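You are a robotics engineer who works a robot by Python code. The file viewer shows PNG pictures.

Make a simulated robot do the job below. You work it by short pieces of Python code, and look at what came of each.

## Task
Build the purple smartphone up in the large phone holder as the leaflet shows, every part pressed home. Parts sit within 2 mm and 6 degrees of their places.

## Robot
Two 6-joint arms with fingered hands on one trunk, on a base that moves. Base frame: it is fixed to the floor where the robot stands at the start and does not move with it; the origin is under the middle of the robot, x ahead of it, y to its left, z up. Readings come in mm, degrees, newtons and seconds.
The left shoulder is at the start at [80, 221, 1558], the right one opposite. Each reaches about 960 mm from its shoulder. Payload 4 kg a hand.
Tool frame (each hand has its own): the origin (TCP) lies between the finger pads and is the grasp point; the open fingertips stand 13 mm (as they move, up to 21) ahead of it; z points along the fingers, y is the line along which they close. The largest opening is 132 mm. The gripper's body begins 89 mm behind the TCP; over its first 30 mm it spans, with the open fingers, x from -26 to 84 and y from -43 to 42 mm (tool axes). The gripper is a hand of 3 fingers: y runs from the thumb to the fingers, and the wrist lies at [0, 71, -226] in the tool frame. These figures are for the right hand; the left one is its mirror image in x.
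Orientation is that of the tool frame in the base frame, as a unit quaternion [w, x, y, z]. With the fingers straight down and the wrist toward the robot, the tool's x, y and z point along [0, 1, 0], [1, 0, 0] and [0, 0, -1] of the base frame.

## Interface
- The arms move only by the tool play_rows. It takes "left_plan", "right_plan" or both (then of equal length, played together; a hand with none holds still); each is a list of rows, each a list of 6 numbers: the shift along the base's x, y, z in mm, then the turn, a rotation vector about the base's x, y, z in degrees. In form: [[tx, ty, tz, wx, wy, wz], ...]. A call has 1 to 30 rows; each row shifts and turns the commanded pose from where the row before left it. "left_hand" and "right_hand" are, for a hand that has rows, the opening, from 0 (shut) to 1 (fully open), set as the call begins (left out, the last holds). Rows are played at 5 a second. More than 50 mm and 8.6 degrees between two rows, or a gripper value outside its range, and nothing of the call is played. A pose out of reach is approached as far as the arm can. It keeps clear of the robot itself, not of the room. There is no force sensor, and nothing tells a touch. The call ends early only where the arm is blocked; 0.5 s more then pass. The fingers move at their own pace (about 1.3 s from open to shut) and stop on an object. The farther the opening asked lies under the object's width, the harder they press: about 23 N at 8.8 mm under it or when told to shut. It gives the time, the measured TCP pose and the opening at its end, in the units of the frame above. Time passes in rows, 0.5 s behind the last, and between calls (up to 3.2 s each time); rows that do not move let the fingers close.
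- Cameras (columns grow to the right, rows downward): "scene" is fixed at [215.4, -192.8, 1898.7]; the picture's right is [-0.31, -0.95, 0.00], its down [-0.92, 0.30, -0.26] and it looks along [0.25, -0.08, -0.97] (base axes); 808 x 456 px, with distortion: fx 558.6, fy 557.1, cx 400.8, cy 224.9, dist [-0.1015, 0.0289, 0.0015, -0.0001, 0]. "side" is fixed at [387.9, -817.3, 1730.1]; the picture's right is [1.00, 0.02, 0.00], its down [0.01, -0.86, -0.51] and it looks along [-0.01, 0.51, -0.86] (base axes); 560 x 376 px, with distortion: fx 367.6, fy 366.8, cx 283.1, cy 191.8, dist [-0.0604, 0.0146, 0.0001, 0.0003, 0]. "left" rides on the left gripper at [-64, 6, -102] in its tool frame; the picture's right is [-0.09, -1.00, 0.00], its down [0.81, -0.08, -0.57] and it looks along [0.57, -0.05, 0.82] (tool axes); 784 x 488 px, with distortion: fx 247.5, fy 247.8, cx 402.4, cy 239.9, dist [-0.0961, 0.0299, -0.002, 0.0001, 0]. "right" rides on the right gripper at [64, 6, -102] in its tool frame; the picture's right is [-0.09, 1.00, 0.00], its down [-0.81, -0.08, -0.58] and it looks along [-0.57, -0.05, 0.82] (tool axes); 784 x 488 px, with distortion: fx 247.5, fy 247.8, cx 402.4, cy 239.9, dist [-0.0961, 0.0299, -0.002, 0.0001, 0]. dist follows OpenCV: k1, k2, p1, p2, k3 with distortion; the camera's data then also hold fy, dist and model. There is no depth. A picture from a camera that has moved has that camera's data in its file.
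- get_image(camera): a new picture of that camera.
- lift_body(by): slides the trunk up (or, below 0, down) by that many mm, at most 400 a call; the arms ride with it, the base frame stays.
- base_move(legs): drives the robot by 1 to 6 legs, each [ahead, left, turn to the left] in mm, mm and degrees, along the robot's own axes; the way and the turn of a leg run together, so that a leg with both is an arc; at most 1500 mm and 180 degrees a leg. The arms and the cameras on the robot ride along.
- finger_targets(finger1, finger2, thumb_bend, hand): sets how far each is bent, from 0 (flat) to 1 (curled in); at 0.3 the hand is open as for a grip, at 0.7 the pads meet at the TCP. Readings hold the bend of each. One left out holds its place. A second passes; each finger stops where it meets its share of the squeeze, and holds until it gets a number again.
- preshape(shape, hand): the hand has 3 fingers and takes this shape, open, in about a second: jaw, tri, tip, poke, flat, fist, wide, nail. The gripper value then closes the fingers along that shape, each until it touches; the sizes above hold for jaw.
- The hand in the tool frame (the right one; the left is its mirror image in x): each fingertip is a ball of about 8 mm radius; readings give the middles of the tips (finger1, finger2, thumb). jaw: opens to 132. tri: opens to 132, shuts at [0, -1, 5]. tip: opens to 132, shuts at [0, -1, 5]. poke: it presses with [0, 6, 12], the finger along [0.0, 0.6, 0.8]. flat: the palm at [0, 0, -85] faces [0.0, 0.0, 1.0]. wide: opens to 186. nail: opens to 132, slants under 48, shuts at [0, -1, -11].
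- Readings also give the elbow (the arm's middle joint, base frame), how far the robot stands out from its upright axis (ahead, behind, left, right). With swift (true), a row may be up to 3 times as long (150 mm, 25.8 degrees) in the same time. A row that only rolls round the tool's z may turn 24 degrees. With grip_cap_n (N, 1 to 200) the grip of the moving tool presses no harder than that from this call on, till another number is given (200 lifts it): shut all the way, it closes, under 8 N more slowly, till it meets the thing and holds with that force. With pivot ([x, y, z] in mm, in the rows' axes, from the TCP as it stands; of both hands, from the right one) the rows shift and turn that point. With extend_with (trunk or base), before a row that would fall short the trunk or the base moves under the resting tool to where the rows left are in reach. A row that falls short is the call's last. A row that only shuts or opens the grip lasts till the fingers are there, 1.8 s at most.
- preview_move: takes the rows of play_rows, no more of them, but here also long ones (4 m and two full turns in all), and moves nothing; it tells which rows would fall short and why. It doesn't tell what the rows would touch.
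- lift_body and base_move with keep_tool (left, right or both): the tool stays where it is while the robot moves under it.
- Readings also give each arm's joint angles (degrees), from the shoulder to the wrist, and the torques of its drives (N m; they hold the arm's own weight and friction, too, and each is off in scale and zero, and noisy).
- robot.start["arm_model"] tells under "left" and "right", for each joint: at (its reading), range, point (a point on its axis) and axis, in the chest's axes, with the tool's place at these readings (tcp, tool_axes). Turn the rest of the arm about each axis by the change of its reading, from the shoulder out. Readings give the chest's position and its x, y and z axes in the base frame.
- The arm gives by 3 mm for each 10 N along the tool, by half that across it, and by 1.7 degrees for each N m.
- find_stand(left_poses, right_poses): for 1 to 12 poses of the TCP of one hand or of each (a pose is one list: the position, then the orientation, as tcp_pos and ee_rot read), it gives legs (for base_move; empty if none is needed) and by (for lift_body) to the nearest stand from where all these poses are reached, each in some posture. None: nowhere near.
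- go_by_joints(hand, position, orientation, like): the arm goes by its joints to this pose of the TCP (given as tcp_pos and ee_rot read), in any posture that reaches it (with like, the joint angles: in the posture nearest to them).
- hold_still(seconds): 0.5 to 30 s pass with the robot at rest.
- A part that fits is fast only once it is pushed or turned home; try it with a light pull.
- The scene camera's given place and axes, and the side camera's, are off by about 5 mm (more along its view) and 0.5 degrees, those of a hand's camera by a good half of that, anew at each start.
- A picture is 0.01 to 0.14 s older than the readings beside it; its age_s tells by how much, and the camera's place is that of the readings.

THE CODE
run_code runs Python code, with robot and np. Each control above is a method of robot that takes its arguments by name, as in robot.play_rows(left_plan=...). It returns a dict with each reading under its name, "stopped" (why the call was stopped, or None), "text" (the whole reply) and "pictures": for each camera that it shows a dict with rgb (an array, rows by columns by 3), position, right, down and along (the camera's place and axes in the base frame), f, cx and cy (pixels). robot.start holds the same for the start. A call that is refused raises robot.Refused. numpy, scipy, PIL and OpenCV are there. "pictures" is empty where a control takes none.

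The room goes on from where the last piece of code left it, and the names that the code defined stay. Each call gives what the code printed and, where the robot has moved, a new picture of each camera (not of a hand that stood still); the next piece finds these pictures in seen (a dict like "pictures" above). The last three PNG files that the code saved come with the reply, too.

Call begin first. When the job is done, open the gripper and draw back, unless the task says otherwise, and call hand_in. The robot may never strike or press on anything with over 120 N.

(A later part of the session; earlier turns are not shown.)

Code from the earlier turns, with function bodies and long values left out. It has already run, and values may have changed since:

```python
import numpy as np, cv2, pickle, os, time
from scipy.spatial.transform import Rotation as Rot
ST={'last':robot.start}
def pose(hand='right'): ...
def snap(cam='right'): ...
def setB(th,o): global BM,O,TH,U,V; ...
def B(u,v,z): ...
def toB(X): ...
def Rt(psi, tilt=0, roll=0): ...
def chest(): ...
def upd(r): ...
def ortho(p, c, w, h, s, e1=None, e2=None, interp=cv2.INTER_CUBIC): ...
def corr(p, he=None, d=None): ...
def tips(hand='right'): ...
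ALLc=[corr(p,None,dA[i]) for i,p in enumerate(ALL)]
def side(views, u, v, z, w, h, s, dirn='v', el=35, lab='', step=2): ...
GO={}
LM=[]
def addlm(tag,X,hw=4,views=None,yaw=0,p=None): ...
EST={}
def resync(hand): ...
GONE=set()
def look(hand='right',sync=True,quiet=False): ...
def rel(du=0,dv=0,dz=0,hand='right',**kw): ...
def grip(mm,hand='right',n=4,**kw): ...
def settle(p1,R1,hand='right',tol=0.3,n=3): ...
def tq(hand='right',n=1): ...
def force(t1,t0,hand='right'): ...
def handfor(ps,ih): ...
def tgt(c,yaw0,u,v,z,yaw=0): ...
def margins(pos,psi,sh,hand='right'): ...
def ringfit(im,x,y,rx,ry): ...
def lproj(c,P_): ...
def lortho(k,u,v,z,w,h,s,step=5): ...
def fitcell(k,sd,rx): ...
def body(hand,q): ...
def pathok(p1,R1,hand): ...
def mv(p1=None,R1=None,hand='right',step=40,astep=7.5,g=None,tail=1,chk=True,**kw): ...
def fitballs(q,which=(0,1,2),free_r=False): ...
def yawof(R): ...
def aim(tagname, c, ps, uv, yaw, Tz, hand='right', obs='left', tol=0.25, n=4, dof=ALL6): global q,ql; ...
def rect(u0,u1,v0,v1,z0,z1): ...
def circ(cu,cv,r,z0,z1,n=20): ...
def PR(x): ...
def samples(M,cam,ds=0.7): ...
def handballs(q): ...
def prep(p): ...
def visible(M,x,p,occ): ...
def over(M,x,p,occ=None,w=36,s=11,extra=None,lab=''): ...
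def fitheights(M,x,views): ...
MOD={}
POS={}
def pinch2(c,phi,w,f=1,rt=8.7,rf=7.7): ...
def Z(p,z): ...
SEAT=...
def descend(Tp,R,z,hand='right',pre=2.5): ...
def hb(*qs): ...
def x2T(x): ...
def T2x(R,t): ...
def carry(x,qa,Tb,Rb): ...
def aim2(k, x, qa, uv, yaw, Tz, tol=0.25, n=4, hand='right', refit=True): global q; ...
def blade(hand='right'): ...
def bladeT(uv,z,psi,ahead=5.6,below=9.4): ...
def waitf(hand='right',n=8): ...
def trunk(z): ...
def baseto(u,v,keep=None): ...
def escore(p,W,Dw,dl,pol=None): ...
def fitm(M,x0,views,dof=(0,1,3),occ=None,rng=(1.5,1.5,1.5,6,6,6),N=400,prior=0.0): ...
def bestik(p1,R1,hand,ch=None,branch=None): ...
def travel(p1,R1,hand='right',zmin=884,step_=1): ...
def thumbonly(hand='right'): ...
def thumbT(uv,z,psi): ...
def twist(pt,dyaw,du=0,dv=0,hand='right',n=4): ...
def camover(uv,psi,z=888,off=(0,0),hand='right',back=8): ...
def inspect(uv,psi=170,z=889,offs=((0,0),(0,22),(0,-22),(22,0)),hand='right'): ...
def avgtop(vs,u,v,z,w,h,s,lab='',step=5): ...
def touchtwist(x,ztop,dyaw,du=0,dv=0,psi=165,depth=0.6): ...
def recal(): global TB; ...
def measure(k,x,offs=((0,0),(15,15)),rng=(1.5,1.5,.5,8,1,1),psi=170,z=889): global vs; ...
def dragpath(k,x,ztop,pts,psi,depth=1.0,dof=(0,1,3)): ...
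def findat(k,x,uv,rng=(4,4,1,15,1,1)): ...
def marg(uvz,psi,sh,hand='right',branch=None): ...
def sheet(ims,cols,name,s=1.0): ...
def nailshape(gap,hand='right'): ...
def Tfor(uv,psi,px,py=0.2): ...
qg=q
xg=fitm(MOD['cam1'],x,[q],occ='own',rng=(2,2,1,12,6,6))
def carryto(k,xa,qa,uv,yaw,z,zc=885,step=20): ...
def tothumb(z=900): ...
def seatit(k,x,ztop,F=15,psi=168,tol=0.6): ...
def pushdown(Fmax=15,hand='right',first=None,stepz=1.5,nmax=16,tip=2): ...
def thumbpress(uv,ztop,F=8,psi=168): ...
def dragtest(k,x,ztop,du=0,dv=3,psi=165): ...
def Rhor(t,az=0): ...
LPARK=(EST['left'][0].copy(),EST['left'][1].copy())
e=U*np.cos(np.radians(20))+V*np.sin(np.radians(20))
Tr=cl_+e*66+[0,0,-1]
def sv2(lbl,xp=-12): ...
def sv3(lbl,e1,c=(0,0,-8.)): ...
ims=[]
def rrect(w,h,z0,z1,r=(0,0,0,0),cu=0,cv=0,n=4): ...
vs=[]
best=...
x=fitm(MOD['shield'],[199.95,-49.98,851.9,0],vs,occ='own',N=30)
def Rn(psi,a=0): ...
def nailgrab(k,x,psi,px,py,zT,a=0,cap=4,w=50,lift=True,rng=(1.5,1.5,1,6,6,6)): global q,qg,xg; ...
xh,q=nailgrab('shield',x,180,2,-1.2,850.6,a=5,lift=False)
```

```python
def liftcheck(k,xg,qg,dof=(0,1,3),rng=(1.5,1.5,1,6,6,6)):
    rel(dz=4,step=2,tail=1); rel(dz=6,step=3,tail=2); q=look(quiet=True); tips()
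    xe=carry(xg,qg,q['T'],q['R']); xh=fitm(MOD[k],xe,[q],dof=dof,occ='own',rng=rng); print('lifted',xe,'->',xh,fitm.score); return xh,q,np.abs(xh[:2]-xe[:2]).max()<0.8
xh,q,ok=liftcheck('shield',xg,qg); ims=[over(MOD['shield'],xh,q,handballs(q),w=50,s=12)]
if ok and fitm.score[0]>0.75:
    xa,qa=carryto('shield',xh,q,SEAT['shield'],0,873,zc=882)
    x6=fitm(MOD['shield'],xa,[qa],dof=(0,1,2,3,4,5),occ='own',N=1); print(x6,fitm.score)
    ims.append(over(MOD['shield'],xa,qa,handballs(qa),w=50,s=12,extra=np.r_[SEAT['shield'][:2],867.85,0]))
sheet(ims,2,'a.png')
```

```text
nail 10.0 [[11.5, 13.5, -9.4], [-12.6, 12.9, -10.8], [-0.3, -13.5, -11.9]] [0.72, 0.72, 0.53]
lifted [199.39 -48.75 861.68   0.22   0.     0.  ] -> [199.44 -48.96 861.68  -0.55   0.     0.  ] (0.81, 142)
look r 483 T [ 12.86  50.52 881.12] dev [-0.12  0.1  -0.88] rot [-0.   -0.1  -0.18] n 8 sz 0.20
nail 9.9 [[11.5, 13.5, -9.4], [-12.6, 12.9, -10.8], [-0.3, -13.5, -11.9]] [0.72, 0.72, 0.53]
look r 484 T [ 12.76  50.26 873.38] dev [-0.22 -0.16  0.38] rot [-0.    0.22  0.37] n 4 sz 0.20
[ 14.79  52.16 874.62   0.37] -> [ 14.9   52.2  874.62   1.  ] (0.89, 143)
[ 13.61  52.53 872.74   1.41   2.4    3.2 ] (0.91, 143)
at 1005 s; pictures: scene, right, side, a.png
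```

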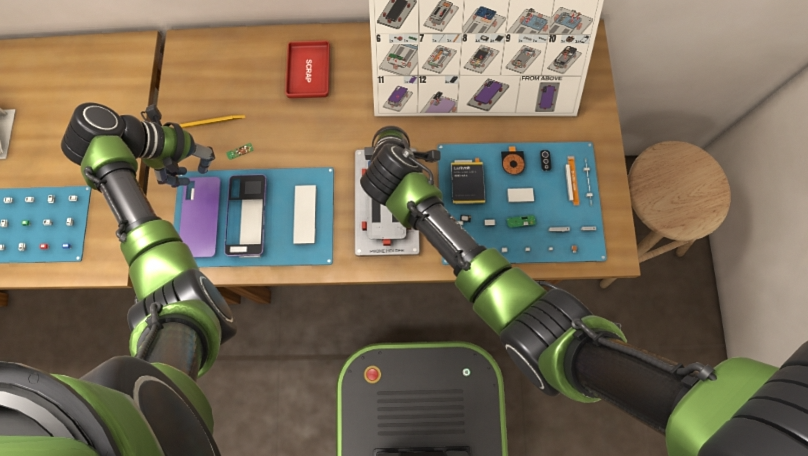

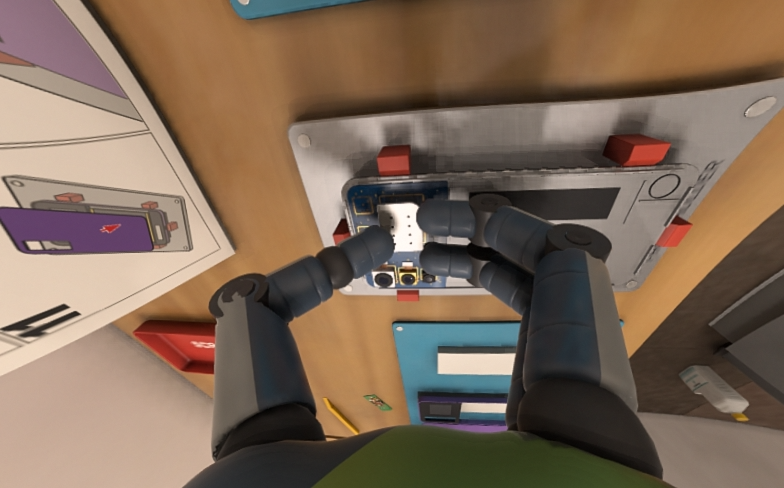

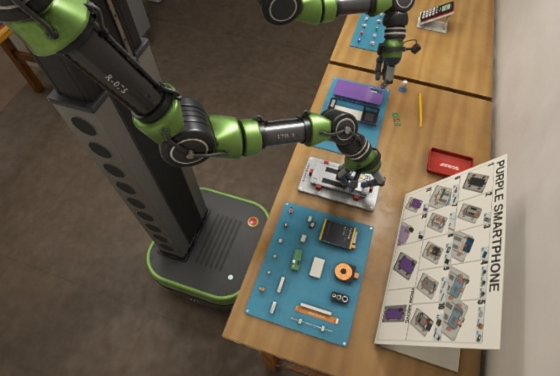

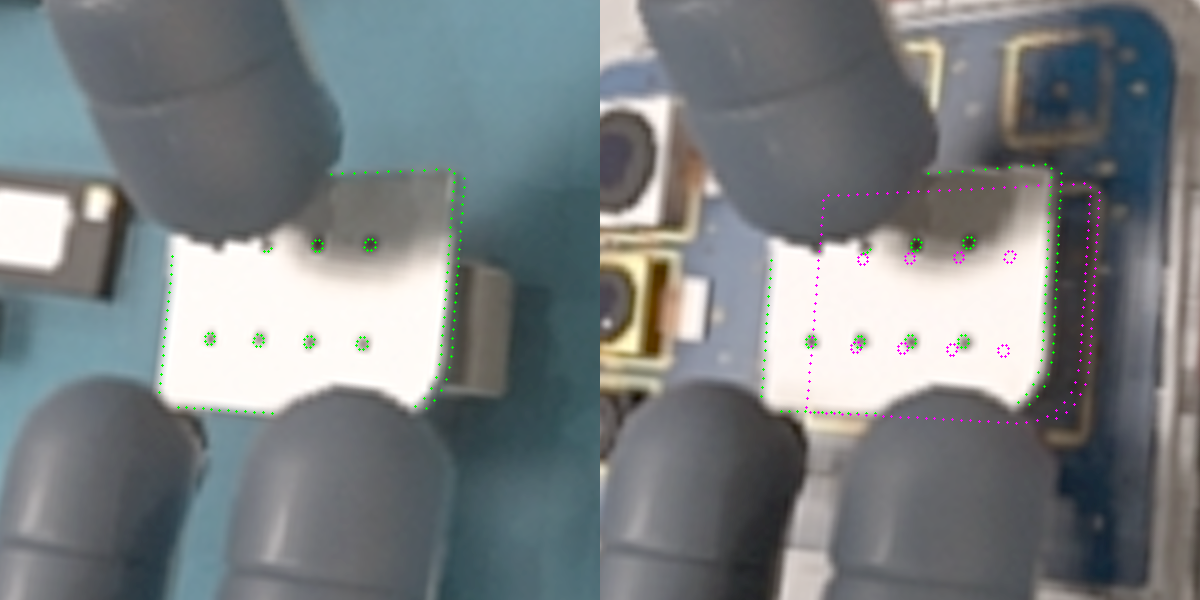

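```python
xa[3]=0.4
def setdown(k,xa,qa,zT,gopen,yaw=0,w=50,zs=867.85,tol=0.6,up=8,pre=2.5):
    uv=SEAT[k][:2]
    xe=aim2(k,xa,qa,uv,yaw,zT+pre,n=3); t0=tq(); xe=aim2(k,xa,qa,uv,yaw,zT,n=3); print('F',force(tq(),t0))
    q1=q; xh=fitm(MOD[k],xe,[q1],occ='own',rng=(1,1,1,4,6,6),N=60); print('held',xh[:4],fitm.score)
    ims=[over(MOD[k],xh,q1,handballs(q1),w=w,s=600/w,extra=np.r_[uv,zs,yaw])]; x=xh
    if np.abs(xh[:2]-uv).max()<tol and abs(xh[3]-yaw)<2.5:
        grip(gopen,n=5); tips(); rel(dz=3,step=1.5,tail=0); rel(dz=up-3,step=3,tail=2); q2=look()
        x=fitm(MOD[k],[*uv,zs,yaw],[q2],occ='own',rng=(2,2,1,10,6,6)); print('landed',x[:4],fitm.score,'err',x[:2]-uv); ims.append(over(MOD[k],x,q2,handballs(q2),w=w,s=600/w))
    else: print('NOT released')
    sheet(ims,2,'a.png'); return x
x=setdown('shield',xa,qa,867.0,17)
```

```text
aim 485 [ 15.14  52.2  870.42   0.44] Tz 869.19 n 6
aim 486 [ 15.16  52.23 868.72   0.44] Tz 867.48 n 6
F [-0.16  0.91 -1.13]
held [ 15.21  52.99 868.72  -0.13] (0.85, 136)
NOT released
at 1007 s; pictures: scene, right, side, a.png
```

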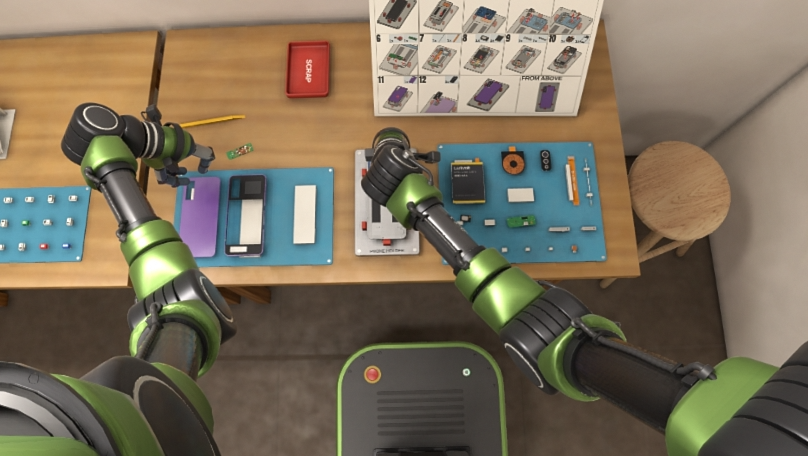

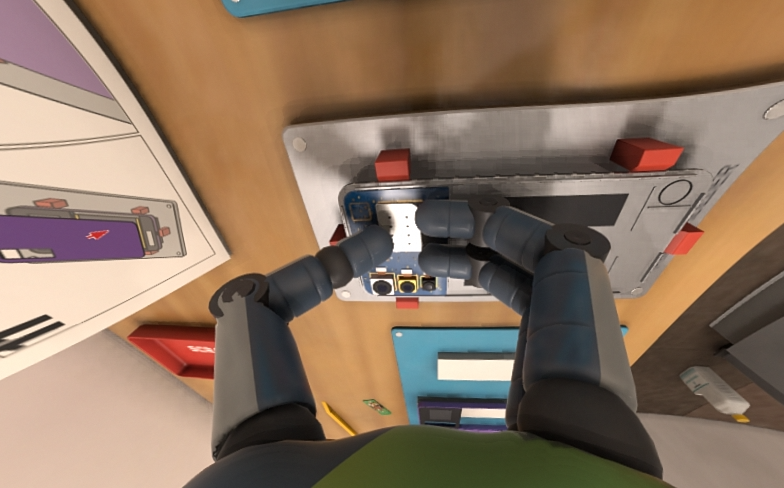

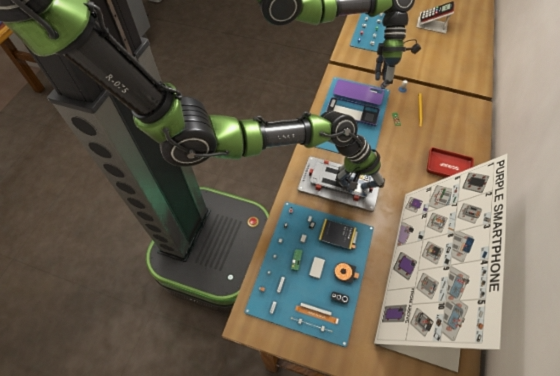

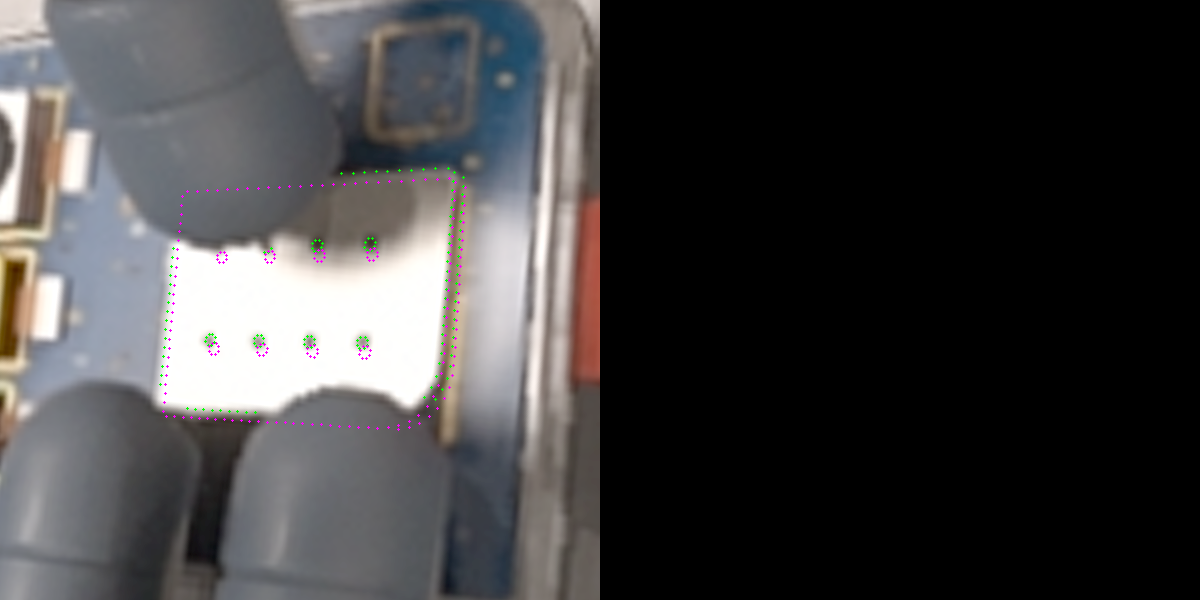

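```python
tips(); xa=x.copy(); qa=q
x=setdown('shield',xa,qa,867.2,17,pre=0.8)
```

```text
nail 9.8 [[11.6, 11.6, -11.0], [-11.7, 11.7, -10.7], [0.4, -14.6, -11.3]] [0.73, 0.73, 0.53]
aim 487 [ 15.19  52.89 868.71  -0.14] Tz 867.47 n 6
aim 488 [ 14.66  52.   869.73  -0.14] Tz 868.50 n 6
aim 489 [ 14.58  51.95 869.12  -0.17] Tz 867.88 n 6
aim 490 [ 15.61  52.95 868.27  -0.17] Tz 867.03 n 6
aim 491 [ 14.59  51.98 868.44  -0.14] Tz 867.20 n 6
aim 492 [ 14.6   51.97 868.41  -0.13] Tz 867.17 n 6
F [-0.    0.28 -0.44]
held [ 14.75  51.67 868.41   0.81] (0.9, 146)
NOT released
at 1011 s; pictures: scene, side, a.png
```

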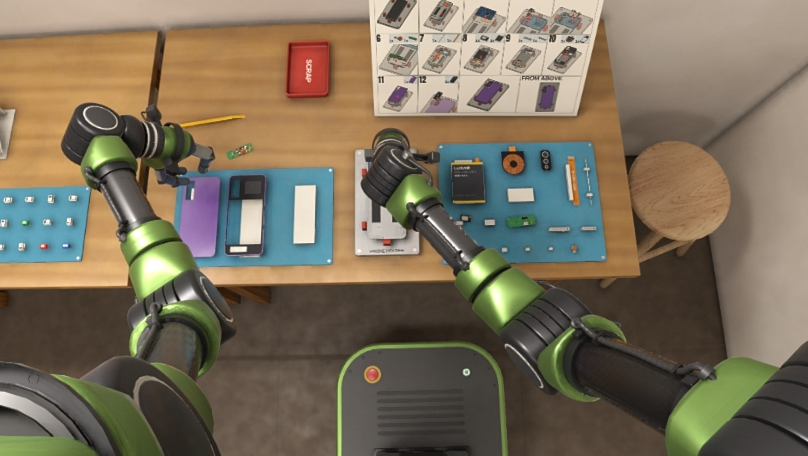

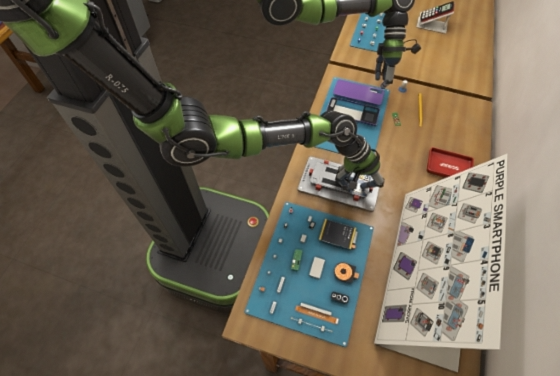

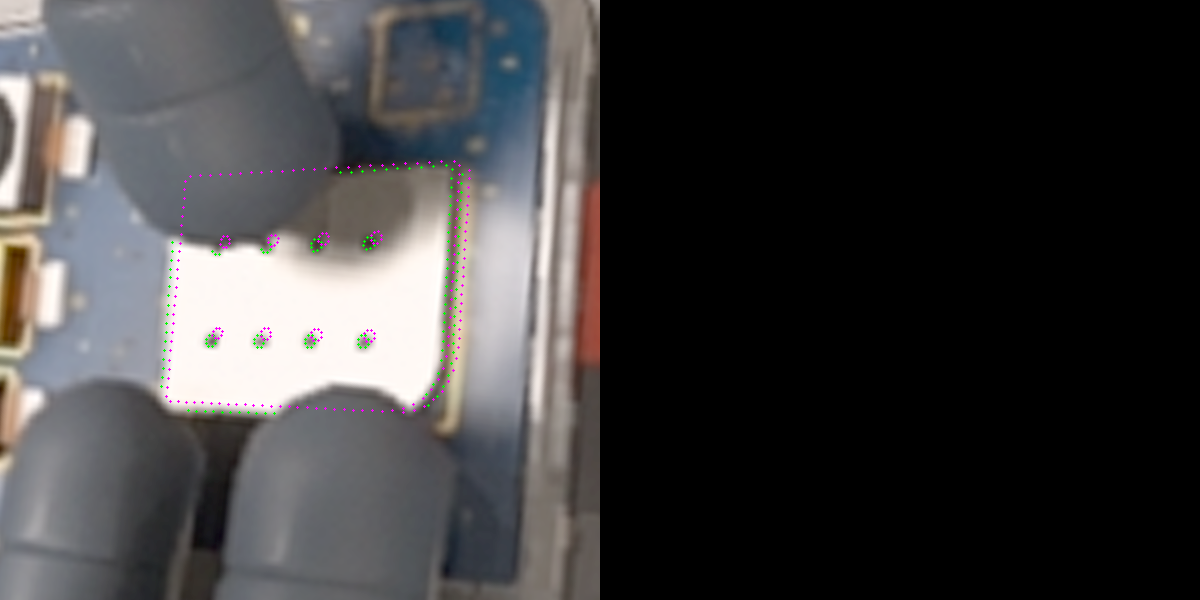

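```python
grip(17,n=5); rel(dz=3,step=1.5,tail=0); rel(dz=6,step=3,tail=2); q=look()
x=fitm(MOD['shield'],[*SEAT['shield'][:2],867.85,0],[q],occ='own',rng=(2,2,1,10,6,6)); print(x,fitm.score)
tothumb(); x=seatit('shield',x,869.65,F=16,tol=0.7)
sheet([avgtop(vs,10,56,869.6,60,56,14)],1,'a.png')
```

```text
look r 493 T [ 13.45  49.19 876.07] dev [ 1.04 -0.09 -0.1 ] rot [-0.06  0.04 -0.05] n 5 sz 0.18
[ 14.98  52.16 867.85   1.29   0.     0.  ] (0.72, 190)
fingers 145.6 [[11.9, 103.9, -13.1], [-12.1, 104.0, -12.6], [0.0, -55.6, 3.6]] [0.0, 0.0, 0.42]
look r 494 T [ 13.39  49.46 900.05] dev [-0.05  0.27  0.05] rot [ 0.06 -0.08 -0.01] n 15 sz 0.09
TB [  0.  -55.    4.3] [  0.  -55.6   3.6]
shield [ 15.12  52.03 867.85   1.34] (0.77, 336) err [ 0.1  -0.27]
settle r 498 T [  3.89  -1.37 884.49] err [ 0.21  0.39 -0.16] rot [-0.03 -0.09 -0.33] n 21 it 1
push cmd/true/F(tip): 882.0/882.2/1.5N(15.0,52.8,878.6) 880.5/881.9/3.8N(15.1,52.6,878.5) 879.0/881.4/5.6N(15.1,52.6,878.4) 877.5/881.5/8.5N(14.5,51.9,877.3) 876.0/881.3/11.9N(14.4,52.1,877.3) 874.5/880.2/11.7N(14.7,52.4,877.1) 873.0/879.1/12.6N(14.6,52.6,877.0) 871.5/878.9/15.4N(15.2,53.5,877.8) 870.0/878.4/17.7N(15.1,53.4,877.6)
look r 508 T [  3.23  -1.1  894.58] dev [-0.45  0.66 -0.07] rot [ 0.09 -0.17  0.14] n 21 sz 0.08
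TB [  0.   -54.8    3.65] [  0.2 -55.    2.8]
shield [ 14.61  52.3  867.85   1.35] (0.75, 168) err [-0.41  0.  ]
at 1040 s; pictures: scene, right, side, a.png
```

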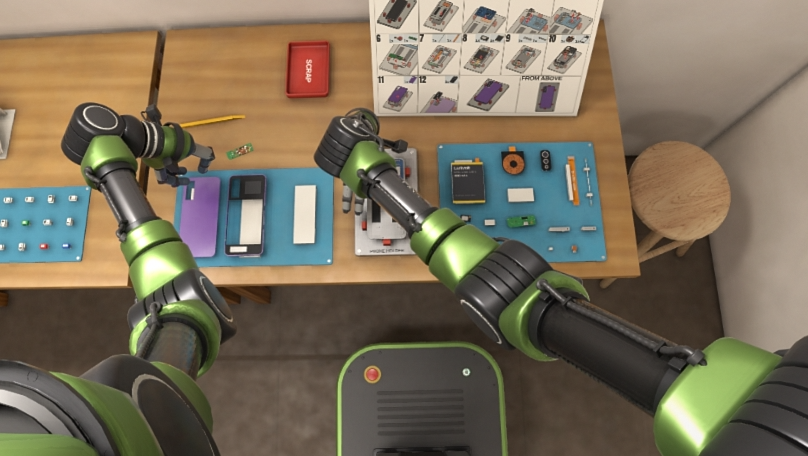

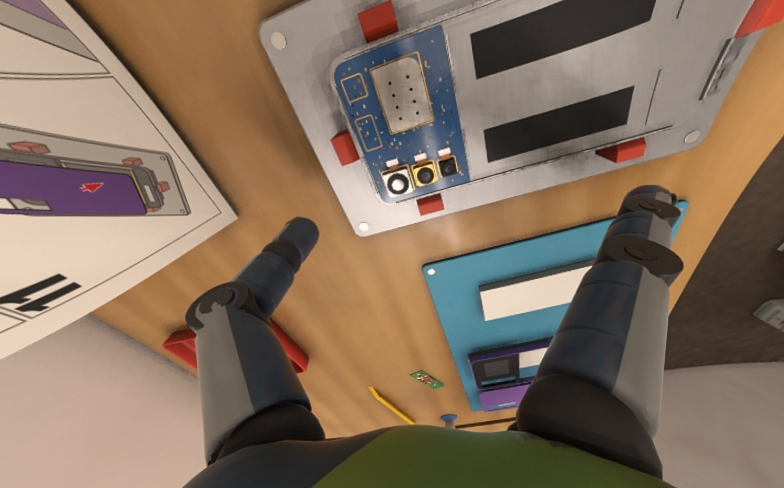

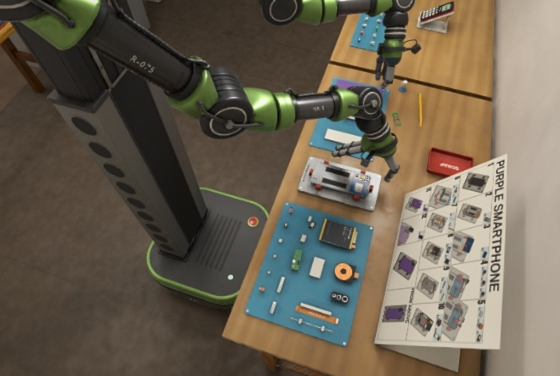

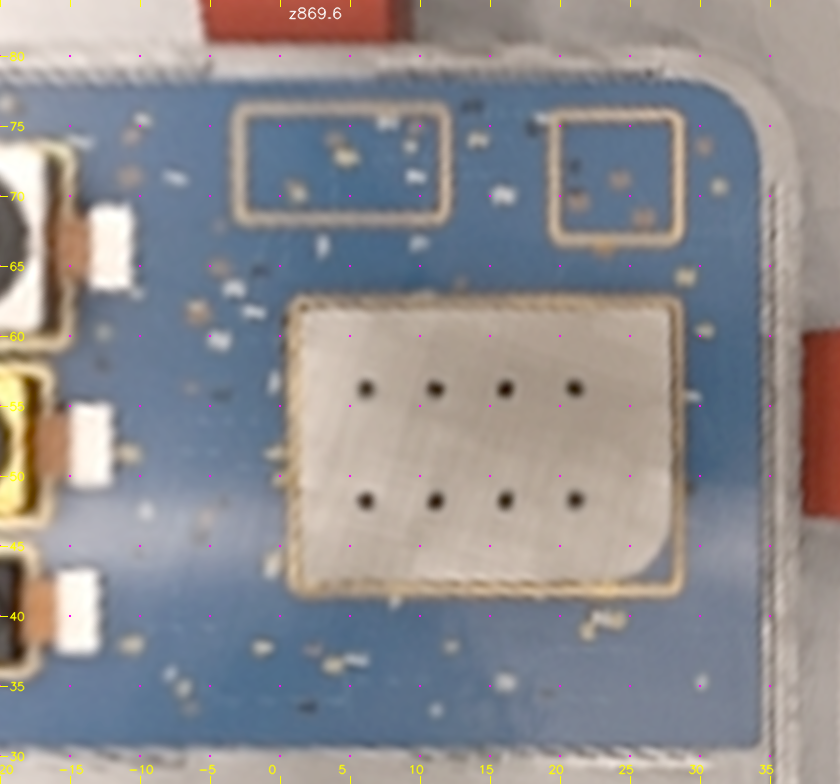

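```python
MOD['shield']=MOD['shield'][1:]
x=fitm(MOD['shield'],[14.75,52.2,867.85,0],vs,occ='own',rng=(.7,.7,1,2,1,1)); print(x)
x=dragtest('shield',x,869.65,0,-3)
for c_ in ((8.7,52.2),(18.7,52.2)): addlm('shieldS',B(c_[0],c_[1],869.65),hw=5,p=vs[0])
addlm('camS',B(-12.6,52.2,868.85),hw=4,p=vs[0]); addlm('camS',B(-12.6,40.4,868.85),hw=4,p=vs[0]); addlm('camS',B(-11.6,66.3,868.7),hw=4,p=vs[0])
sh=toB(chest()[0])
print({ps:marg((360,-105,851),ps,sh) for ps in (-102,-90,-78,78,90,102)}); print({ps:marg((24,71,875),ps,sh) for ps in (-102,-90,-78,78,90,102)})
```

```text
[ 14.73  52.22 867.85   0.08   0.     0.  ]
settle r 511 T [  1.42  -0.92 883.61] err [ 0.87 -0.21 -0.39] rot [0.22 0.07 0.14] n 19 it 1
  touch [ 13.76  53.01 869.19] [-0.16  0.79  1.44]
  end   [ 13.59  50.26 868.98] [-0.06  1.33  1.57]
shield [ 14.82  51.9  867.85   0.15] (1.13, 64) err [-0.2  -0.41]
  MOVED by [ 0.09 -0.32  0.    0.07]
{-102: (24, 71, 86), -90: (17, 63, 84), -78: (12, 54, 82), 78: (26, -74, 87), 90: (34, -83, 89), 102: (42, -92, 91)}
{-102: (52, 108, 53), -90: (47, 96, 49), -78: (42, 85, 43), 78: None, 90: None, 102: None}
at 1049 s; pictures: scene, side
```

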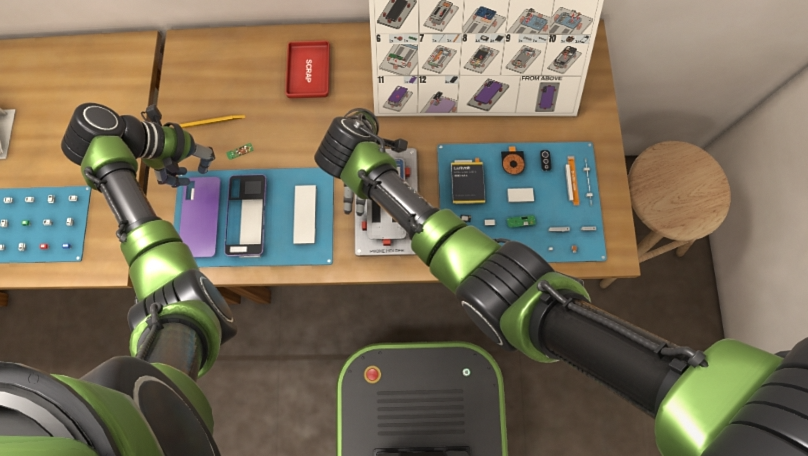

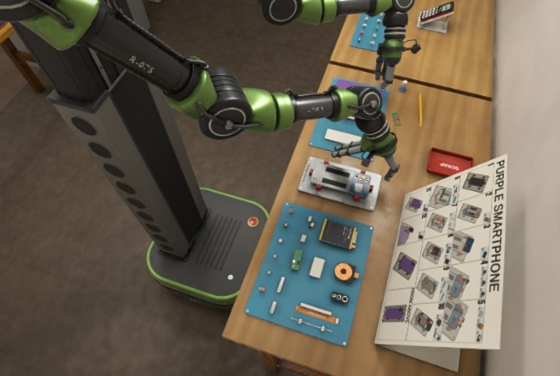

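```python
for l in LM:
    if l['tag'] in('shieldS','camS'): l['X']=l['X']+V*0.15
GONE.add('fcam'); mv(Z(EST['right'][0],905),tail=0); nailshape(8)
x=POS['fcam'].copy(); psi=-102
travel(Z(Tfor(x,psi,5.5,-1),905),Rn(psi,6)); look()
xh,q=nailgrab('fcam',x,psi,5.5,-1,851.0,a=6,cap=3,w=36,lift=False)
```

```text
nail 8.3 [[12.0, 11.2, -9.7], [-11.8, 12.1, -11.2], [0.3, -13.0, -12.4]] [0.72, 0.72, 0.54]
look r 515 T [ 358.34 -110.01  906.03] dev [-1.07  0.36  1.03] rot [-0.24  0.16 -0.29] n 11 sz 0.20
seen [ 359.94 -105.04  851.9     0.98] (0.45, 81)
settle r 519 T [ 359.91 -110.51  850.84] err [ 0.13  0.12 -0.16] rot [-0.02  0.15 -0.23] n 7 it 0
nail 0.0 [[12.1, 8.6, -9.8], [-11.6, 5.0, -11.0], [0.3, -8.2, -12.4]] [0.74, 0.76, 0.6]
look r 520 T [ 359.73 -110.71  851.24] dev [-0.18 -0.2   0.4 ] rot [-0.01 -0.   -0.02] n 7 sz 0.16
shut [ 359.84 -104.92  851.9     0.09] (0.39, 45)
at 1071 s; pictures: scene, right, side, a.png
```

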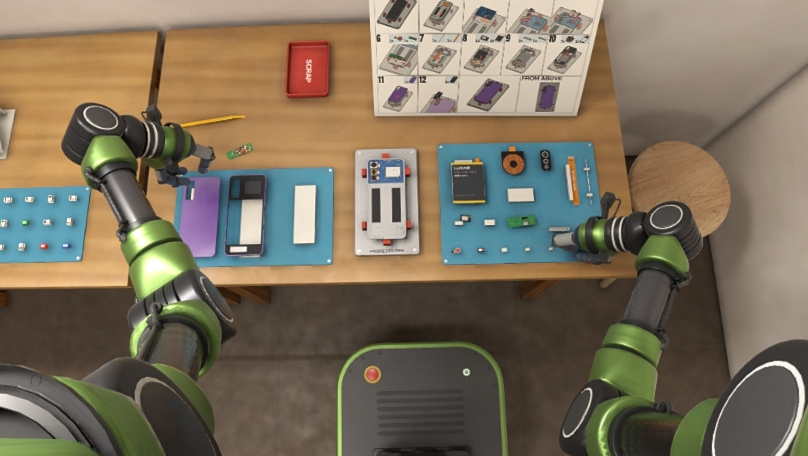

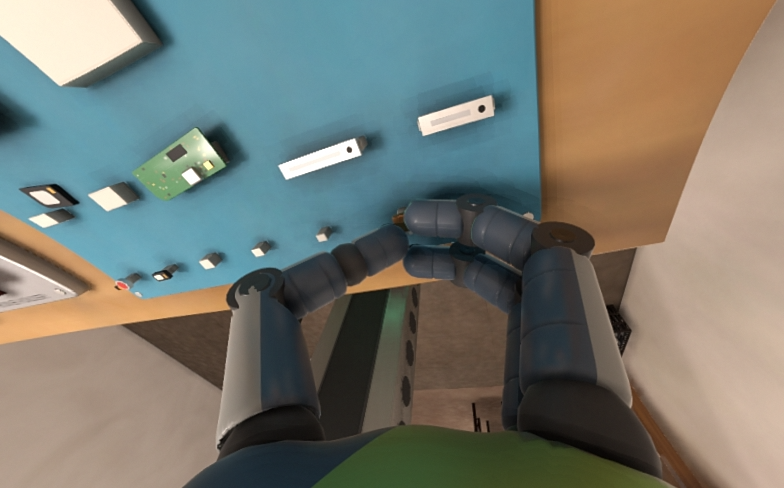

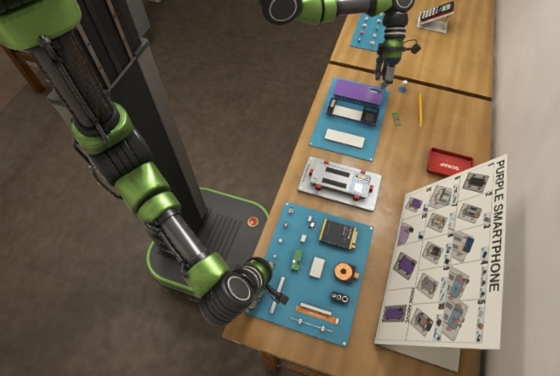

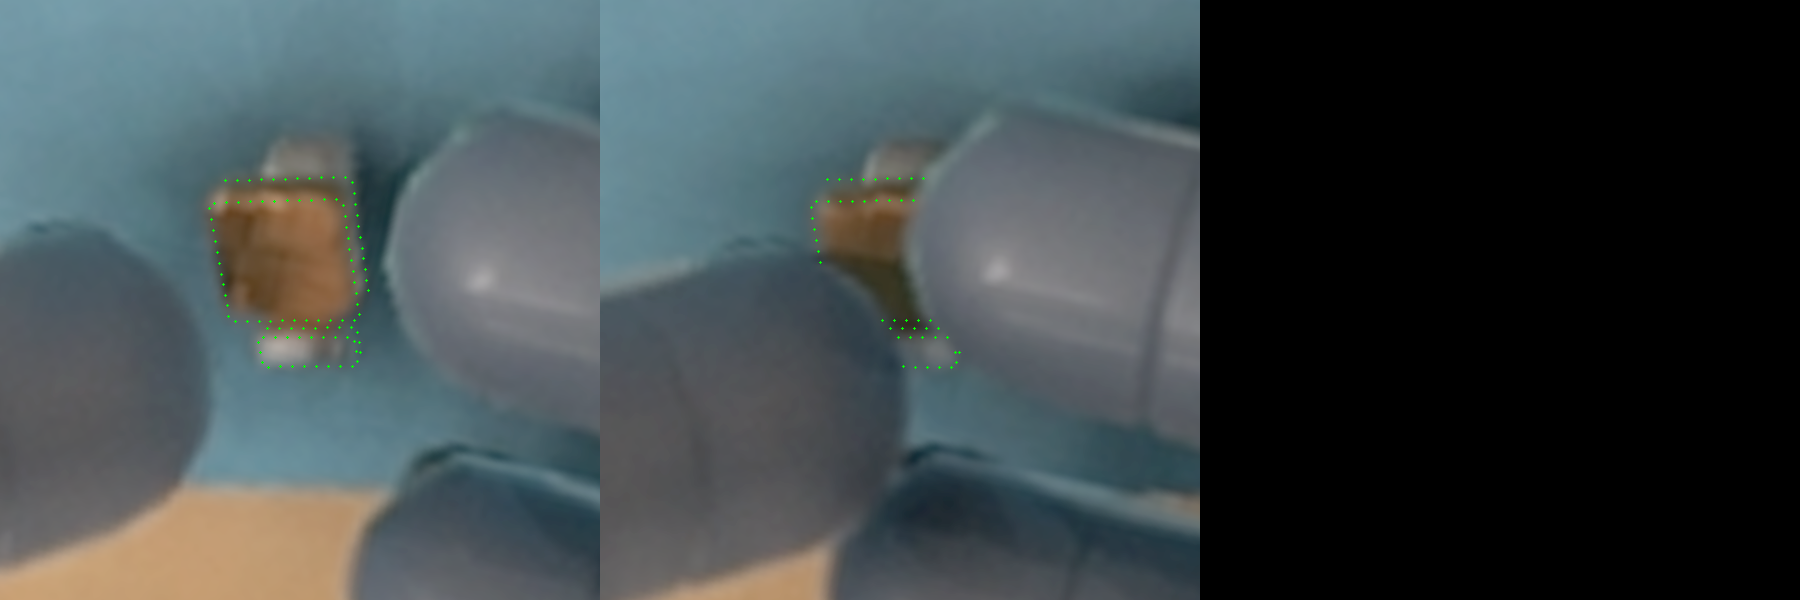

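```python
xh,q,ok=liftcheck('fcam',xg,qg,rng=(1,1,1,5,6,6)); ims=[over(MOD['fcam'],xh,q,handballs(q),w=36,s=16)]
if ok:
    xa,qa=carryto('fcam',xh,q,SEAT['fcam'],0,875,zc=882)
    ims.append(over(MOD['fcam'],xa,qa,handballs(qa),w=36,s=16,extra=np.r_[SEAT['fcam'][:2],867.85,0]))
sheet(ims,2,'a.png')
```

```text
nail 0.0 [[12.0, 8.2, -9.2], [-11.6, 5.0, -11.0], [0.3, -8.2, -12.4]] [0.74, 0.76, 0.6]
lifted [ 360.66 -105.61  861.38    0.09   -0.05    0.02] -> [ 360.63 -105.57  861.38   -0.91   -0.05    0.02] (0.32, 45)
look r 522 T [ 24.52  66.49 881.32] dev [-0.02  0.78 -0.68] rot [-0.17  0.18  0.07] n 23 sz 0.07
nail 0.0 [[12.6, 7.0, -9.6], [-11.6, 5.0, -11.0], [0.3, -7.5, -11.3]] [0.75, 0.76, 0.6]
look r 523 T [ 24.53  66.15 875.02] dev [-0.02  0.45  0.02] rot [ 0.28 -0.38  0.06] n 24 sz 0.06
[ 24.51  71.99 875.7    0.06] -> [ 24.18  72.16 875.7   -2.29] (0.42, 28)
at 1078 s; pictures: scene, right, side, a.png
```

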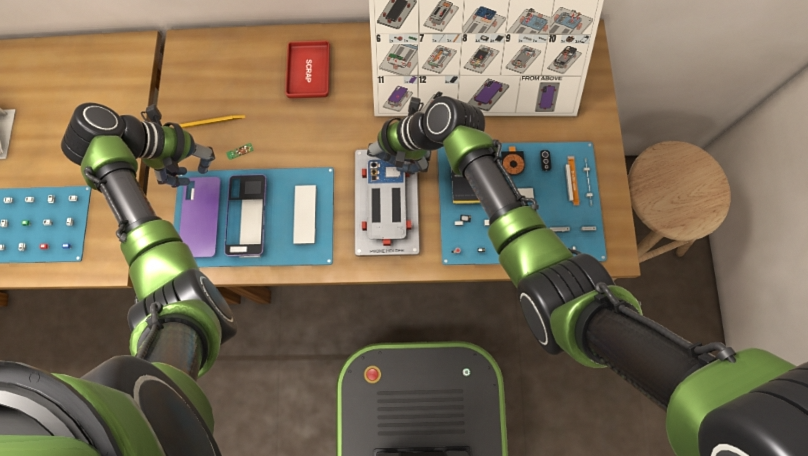

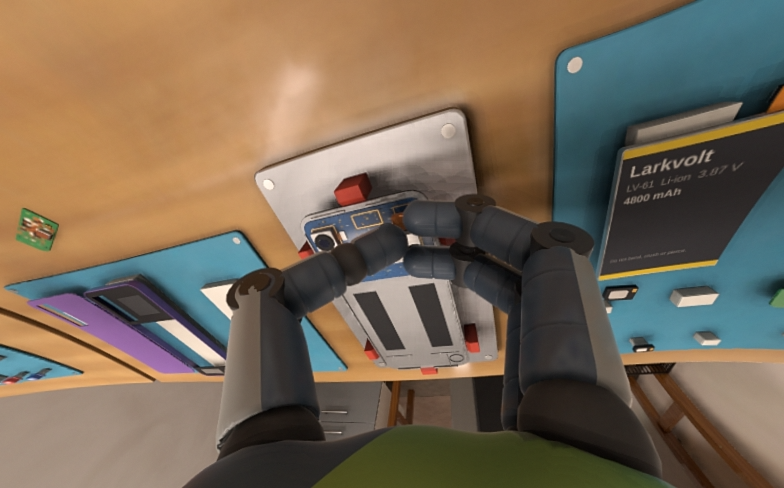

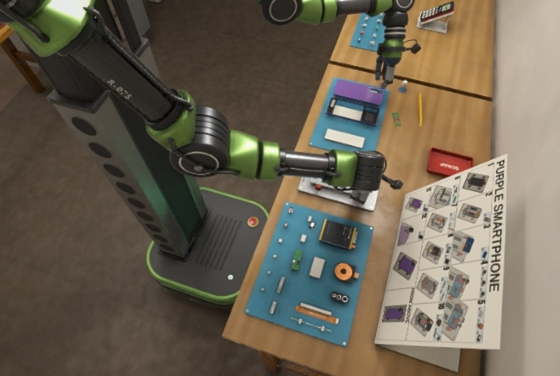

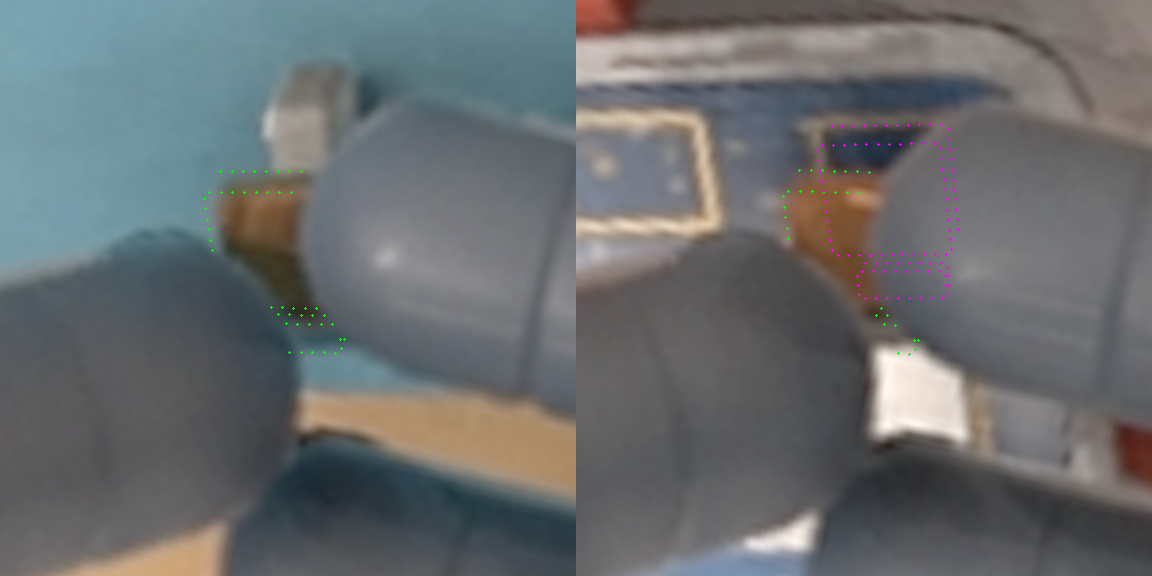

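```python
x=setdown('fcam',xa,qa,869.3,7,w=36,tol=0.9,pre=1.5)
```

```text
aim 524 [ 24.72  71.8  871.16   0.24] Tz 870.49 n 22
aim 525 [ 24.6   71.9  871.41   0.24] Tz 870.75 n 22
aim 526 [ 24.64  70.79 871.49   0.25] Tz 870.82 n 23
aim 527 [ 23.55  72.07 870.67   0.25] Tz 870.00 n 25
aim 528 [ 24.59  71.09 869.76   0.22] Tz 869.10 n 22
aim 529 [ 24.57  71.11 869.76   0.23] Tz 869.10 n 23
F [-0.26  0.07 -0.44]
held [ 23.64  71.01 869.76  -5.48] (0.35, 34)
NOT released
at 1083 s; pictures: scene, right, side, a.png
```

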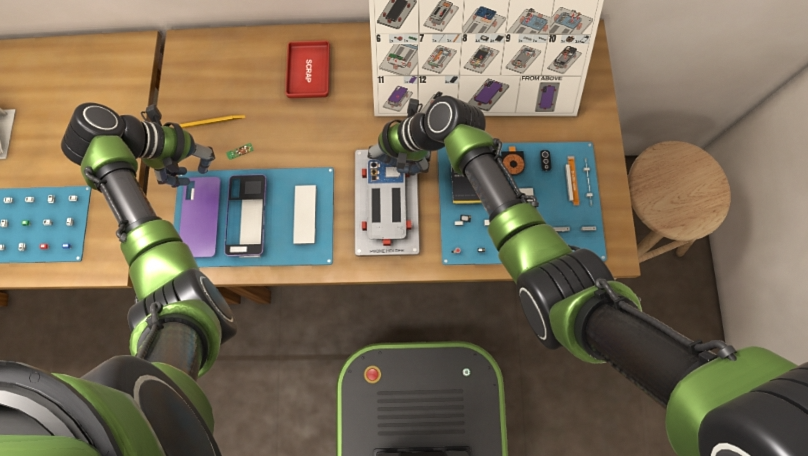

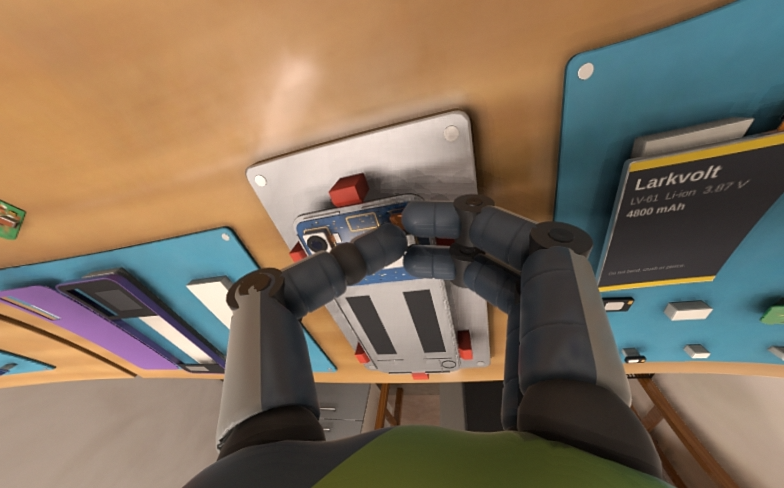

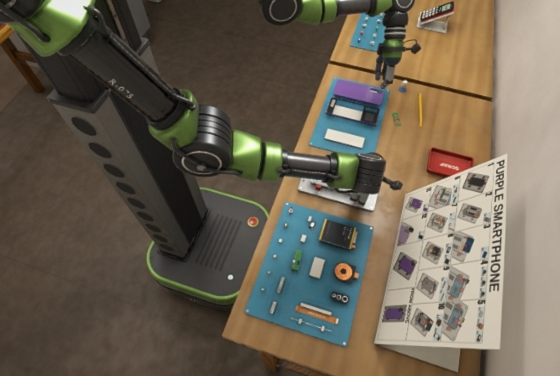

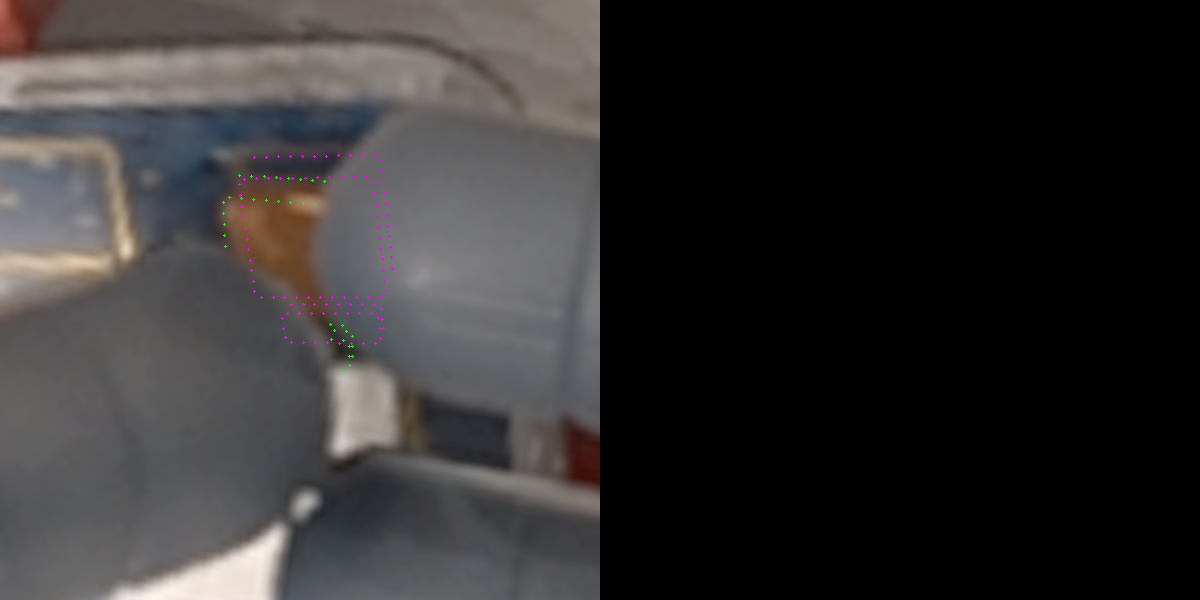

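```python
twist(B(*x[:3]),4,0.7,0.7,n=2); q=look(); tips()
grip(7,n=5); rel(dz=3,step=1.5,tail=0); rel(dz=6,step=3,tail=2); q=look()
x=fitm(MOD['fcam'],[*SEAT['fcam'][:2],867.85,0],[q],occ='own',rng=(2,2,1,15,6,6)); print(x,fitm.score)
sheet([over(MOD['fcam'],x,q,handballs(q),w=36,s=18)],1,'a.png')
```

```text
look r 530 T [ 27.14  65.64 869.2 ] dev [ 0.86 -0.3   0.1 ] rot [-0.07 -0.07 -0.11] n 21 sz 0.06
nail 0.0 [[11.9, 7.3, -9.6], [-11.6, 5.0, -11.0], [-0.2, -7.9, -11.0]] [0.74, 0.76, 0.6]
look r 531 T [ 26.92  66.23 877.89] dev [-0.23  0.6  -0.31] rot [-0.03 -0.04  0.01] n 21 sz 0.07
[ 25.65  72.36 867.85   5.79   0.     0.  ] (0.52, 99)
at 1088 s; pictures: scene, right, side, a.png
```

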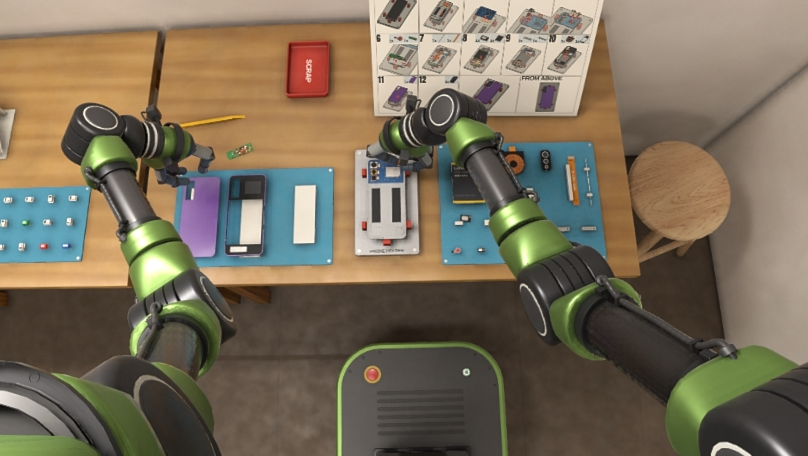

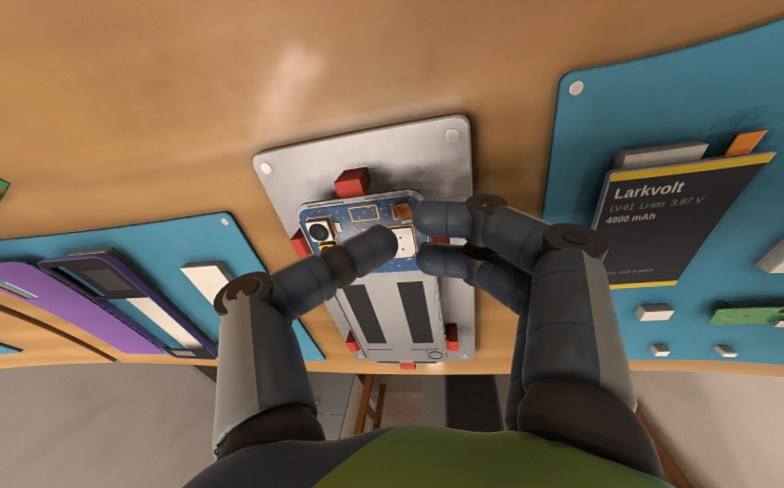

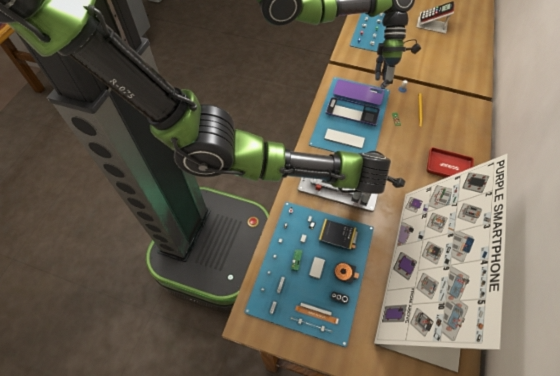

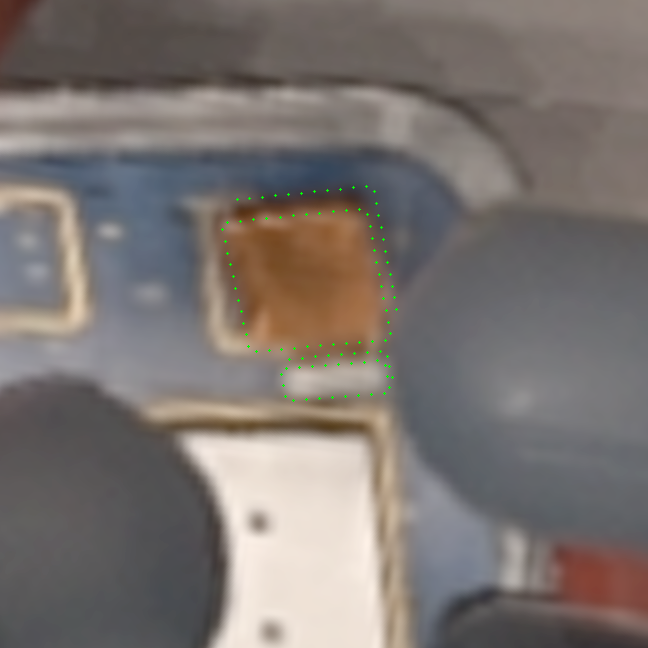

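```python
rel(dz=12,step=12,tail=0); travel(B(40,40,900),Rt(168)); tothumb()
x=seatit('fcam',x,870.65,F=15)
sheet([avgtop(vs,15,64,870.6,44,36,16)],1,'a.png')
```

```text
fingers 145.4 [[11.4, 103.8, -12.6], [-12.6, 104.0, -12.9], [-0.2, -54.9, 3.7]] [0.0, 0.0, 0.42]
look r 532 T [ 39.47  40.21 899.74] dev [-0.53  0.21 -0.26] rot [-0.11  0.11 -0.18] n 22 sz 0.10
TB [  0.   -55.1    4.35] [ -0.2 -54.9   3.7]
fcam [ 25.32  72.34 867.85   6.45] (0.56, 146) err [0.78 0.79]
settle r 536 T [ 10.89  19.29 885.81] err [-0.17  0.18  0.11] rot [-0.07 -0.03 -0.22] n 25 it 1
  touch [ 25.44  72.37 870.16] [ 0.1  -0.24  0.64]
  end   [ 24.02  70.78 869.81] [-0.12  0.36 -0.57]
fcam [ 23.71  71.05 867.85   4.51] (0.52, 154) err [-0.83 -0.49]
settle r 542 T [  9.24  18.57 885.64] err [-0.21  0.74 -0.06] rot [0.1  0.01 0.17] n 26 it 1
  touch [ 23.81  70.7  870.99] [-0.23  1.19 -1.08]
  end   [ 24.66  71.68 870.61] [-0.45  0.89 -1.59]
fcam [ 24.74  71.64 867.85   1.02] (0.52, 154) err [0.2 0.1]
settle r 547 T [ 13.32  17.76 885.91] err [0.04 0.01 0.21] rot [ 0.21 -0.01  0.24] n 25 it 0
push cmd/true/F(tip): 883.4/884.0/0.0N(24.4,71.7,880.4) 881.9/882.8/0.7N(24.5,71.7,879.2) 880.4/881.8/1.4N(24.4,71.8,878.3) 878.9/881.3/3.3N(24.2,71.9,878.0) 877.4/880.7/4.8N(23.9,72.0,877.6) 875.9/879.5/6.0N(24.7,72.5,877.1) 874.4/878.9/7.0N(24.7,72.6,876.7) 872.9/879.8/10.5N(23.4,73.1,876.4) 871.4/877.5/10.0N(23.3,73.3,876.9) 869.9/876.9/13.0N(23.2,73.6,876.6) 868.4/876.6/15.0N(23.3,73.6,876.4) 866.9/876.2/17.0N(23.2,73.6,876.2)
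look r 560 T [ 13.72  16.96 896.09] dev [ 0.44 -0.78  0.39] rot [0.11 0.   0.3 ] n 21 sz 0.08
TB [  0.  -55.7   3. ] [ -0.1 -56.7   3. ]
fcam [ 24.38  71.26 867.85   5.41] (0.53, 66) err [-0.16 -0.29]
at 1141 s; pictures: scene, right, side, a.png
```

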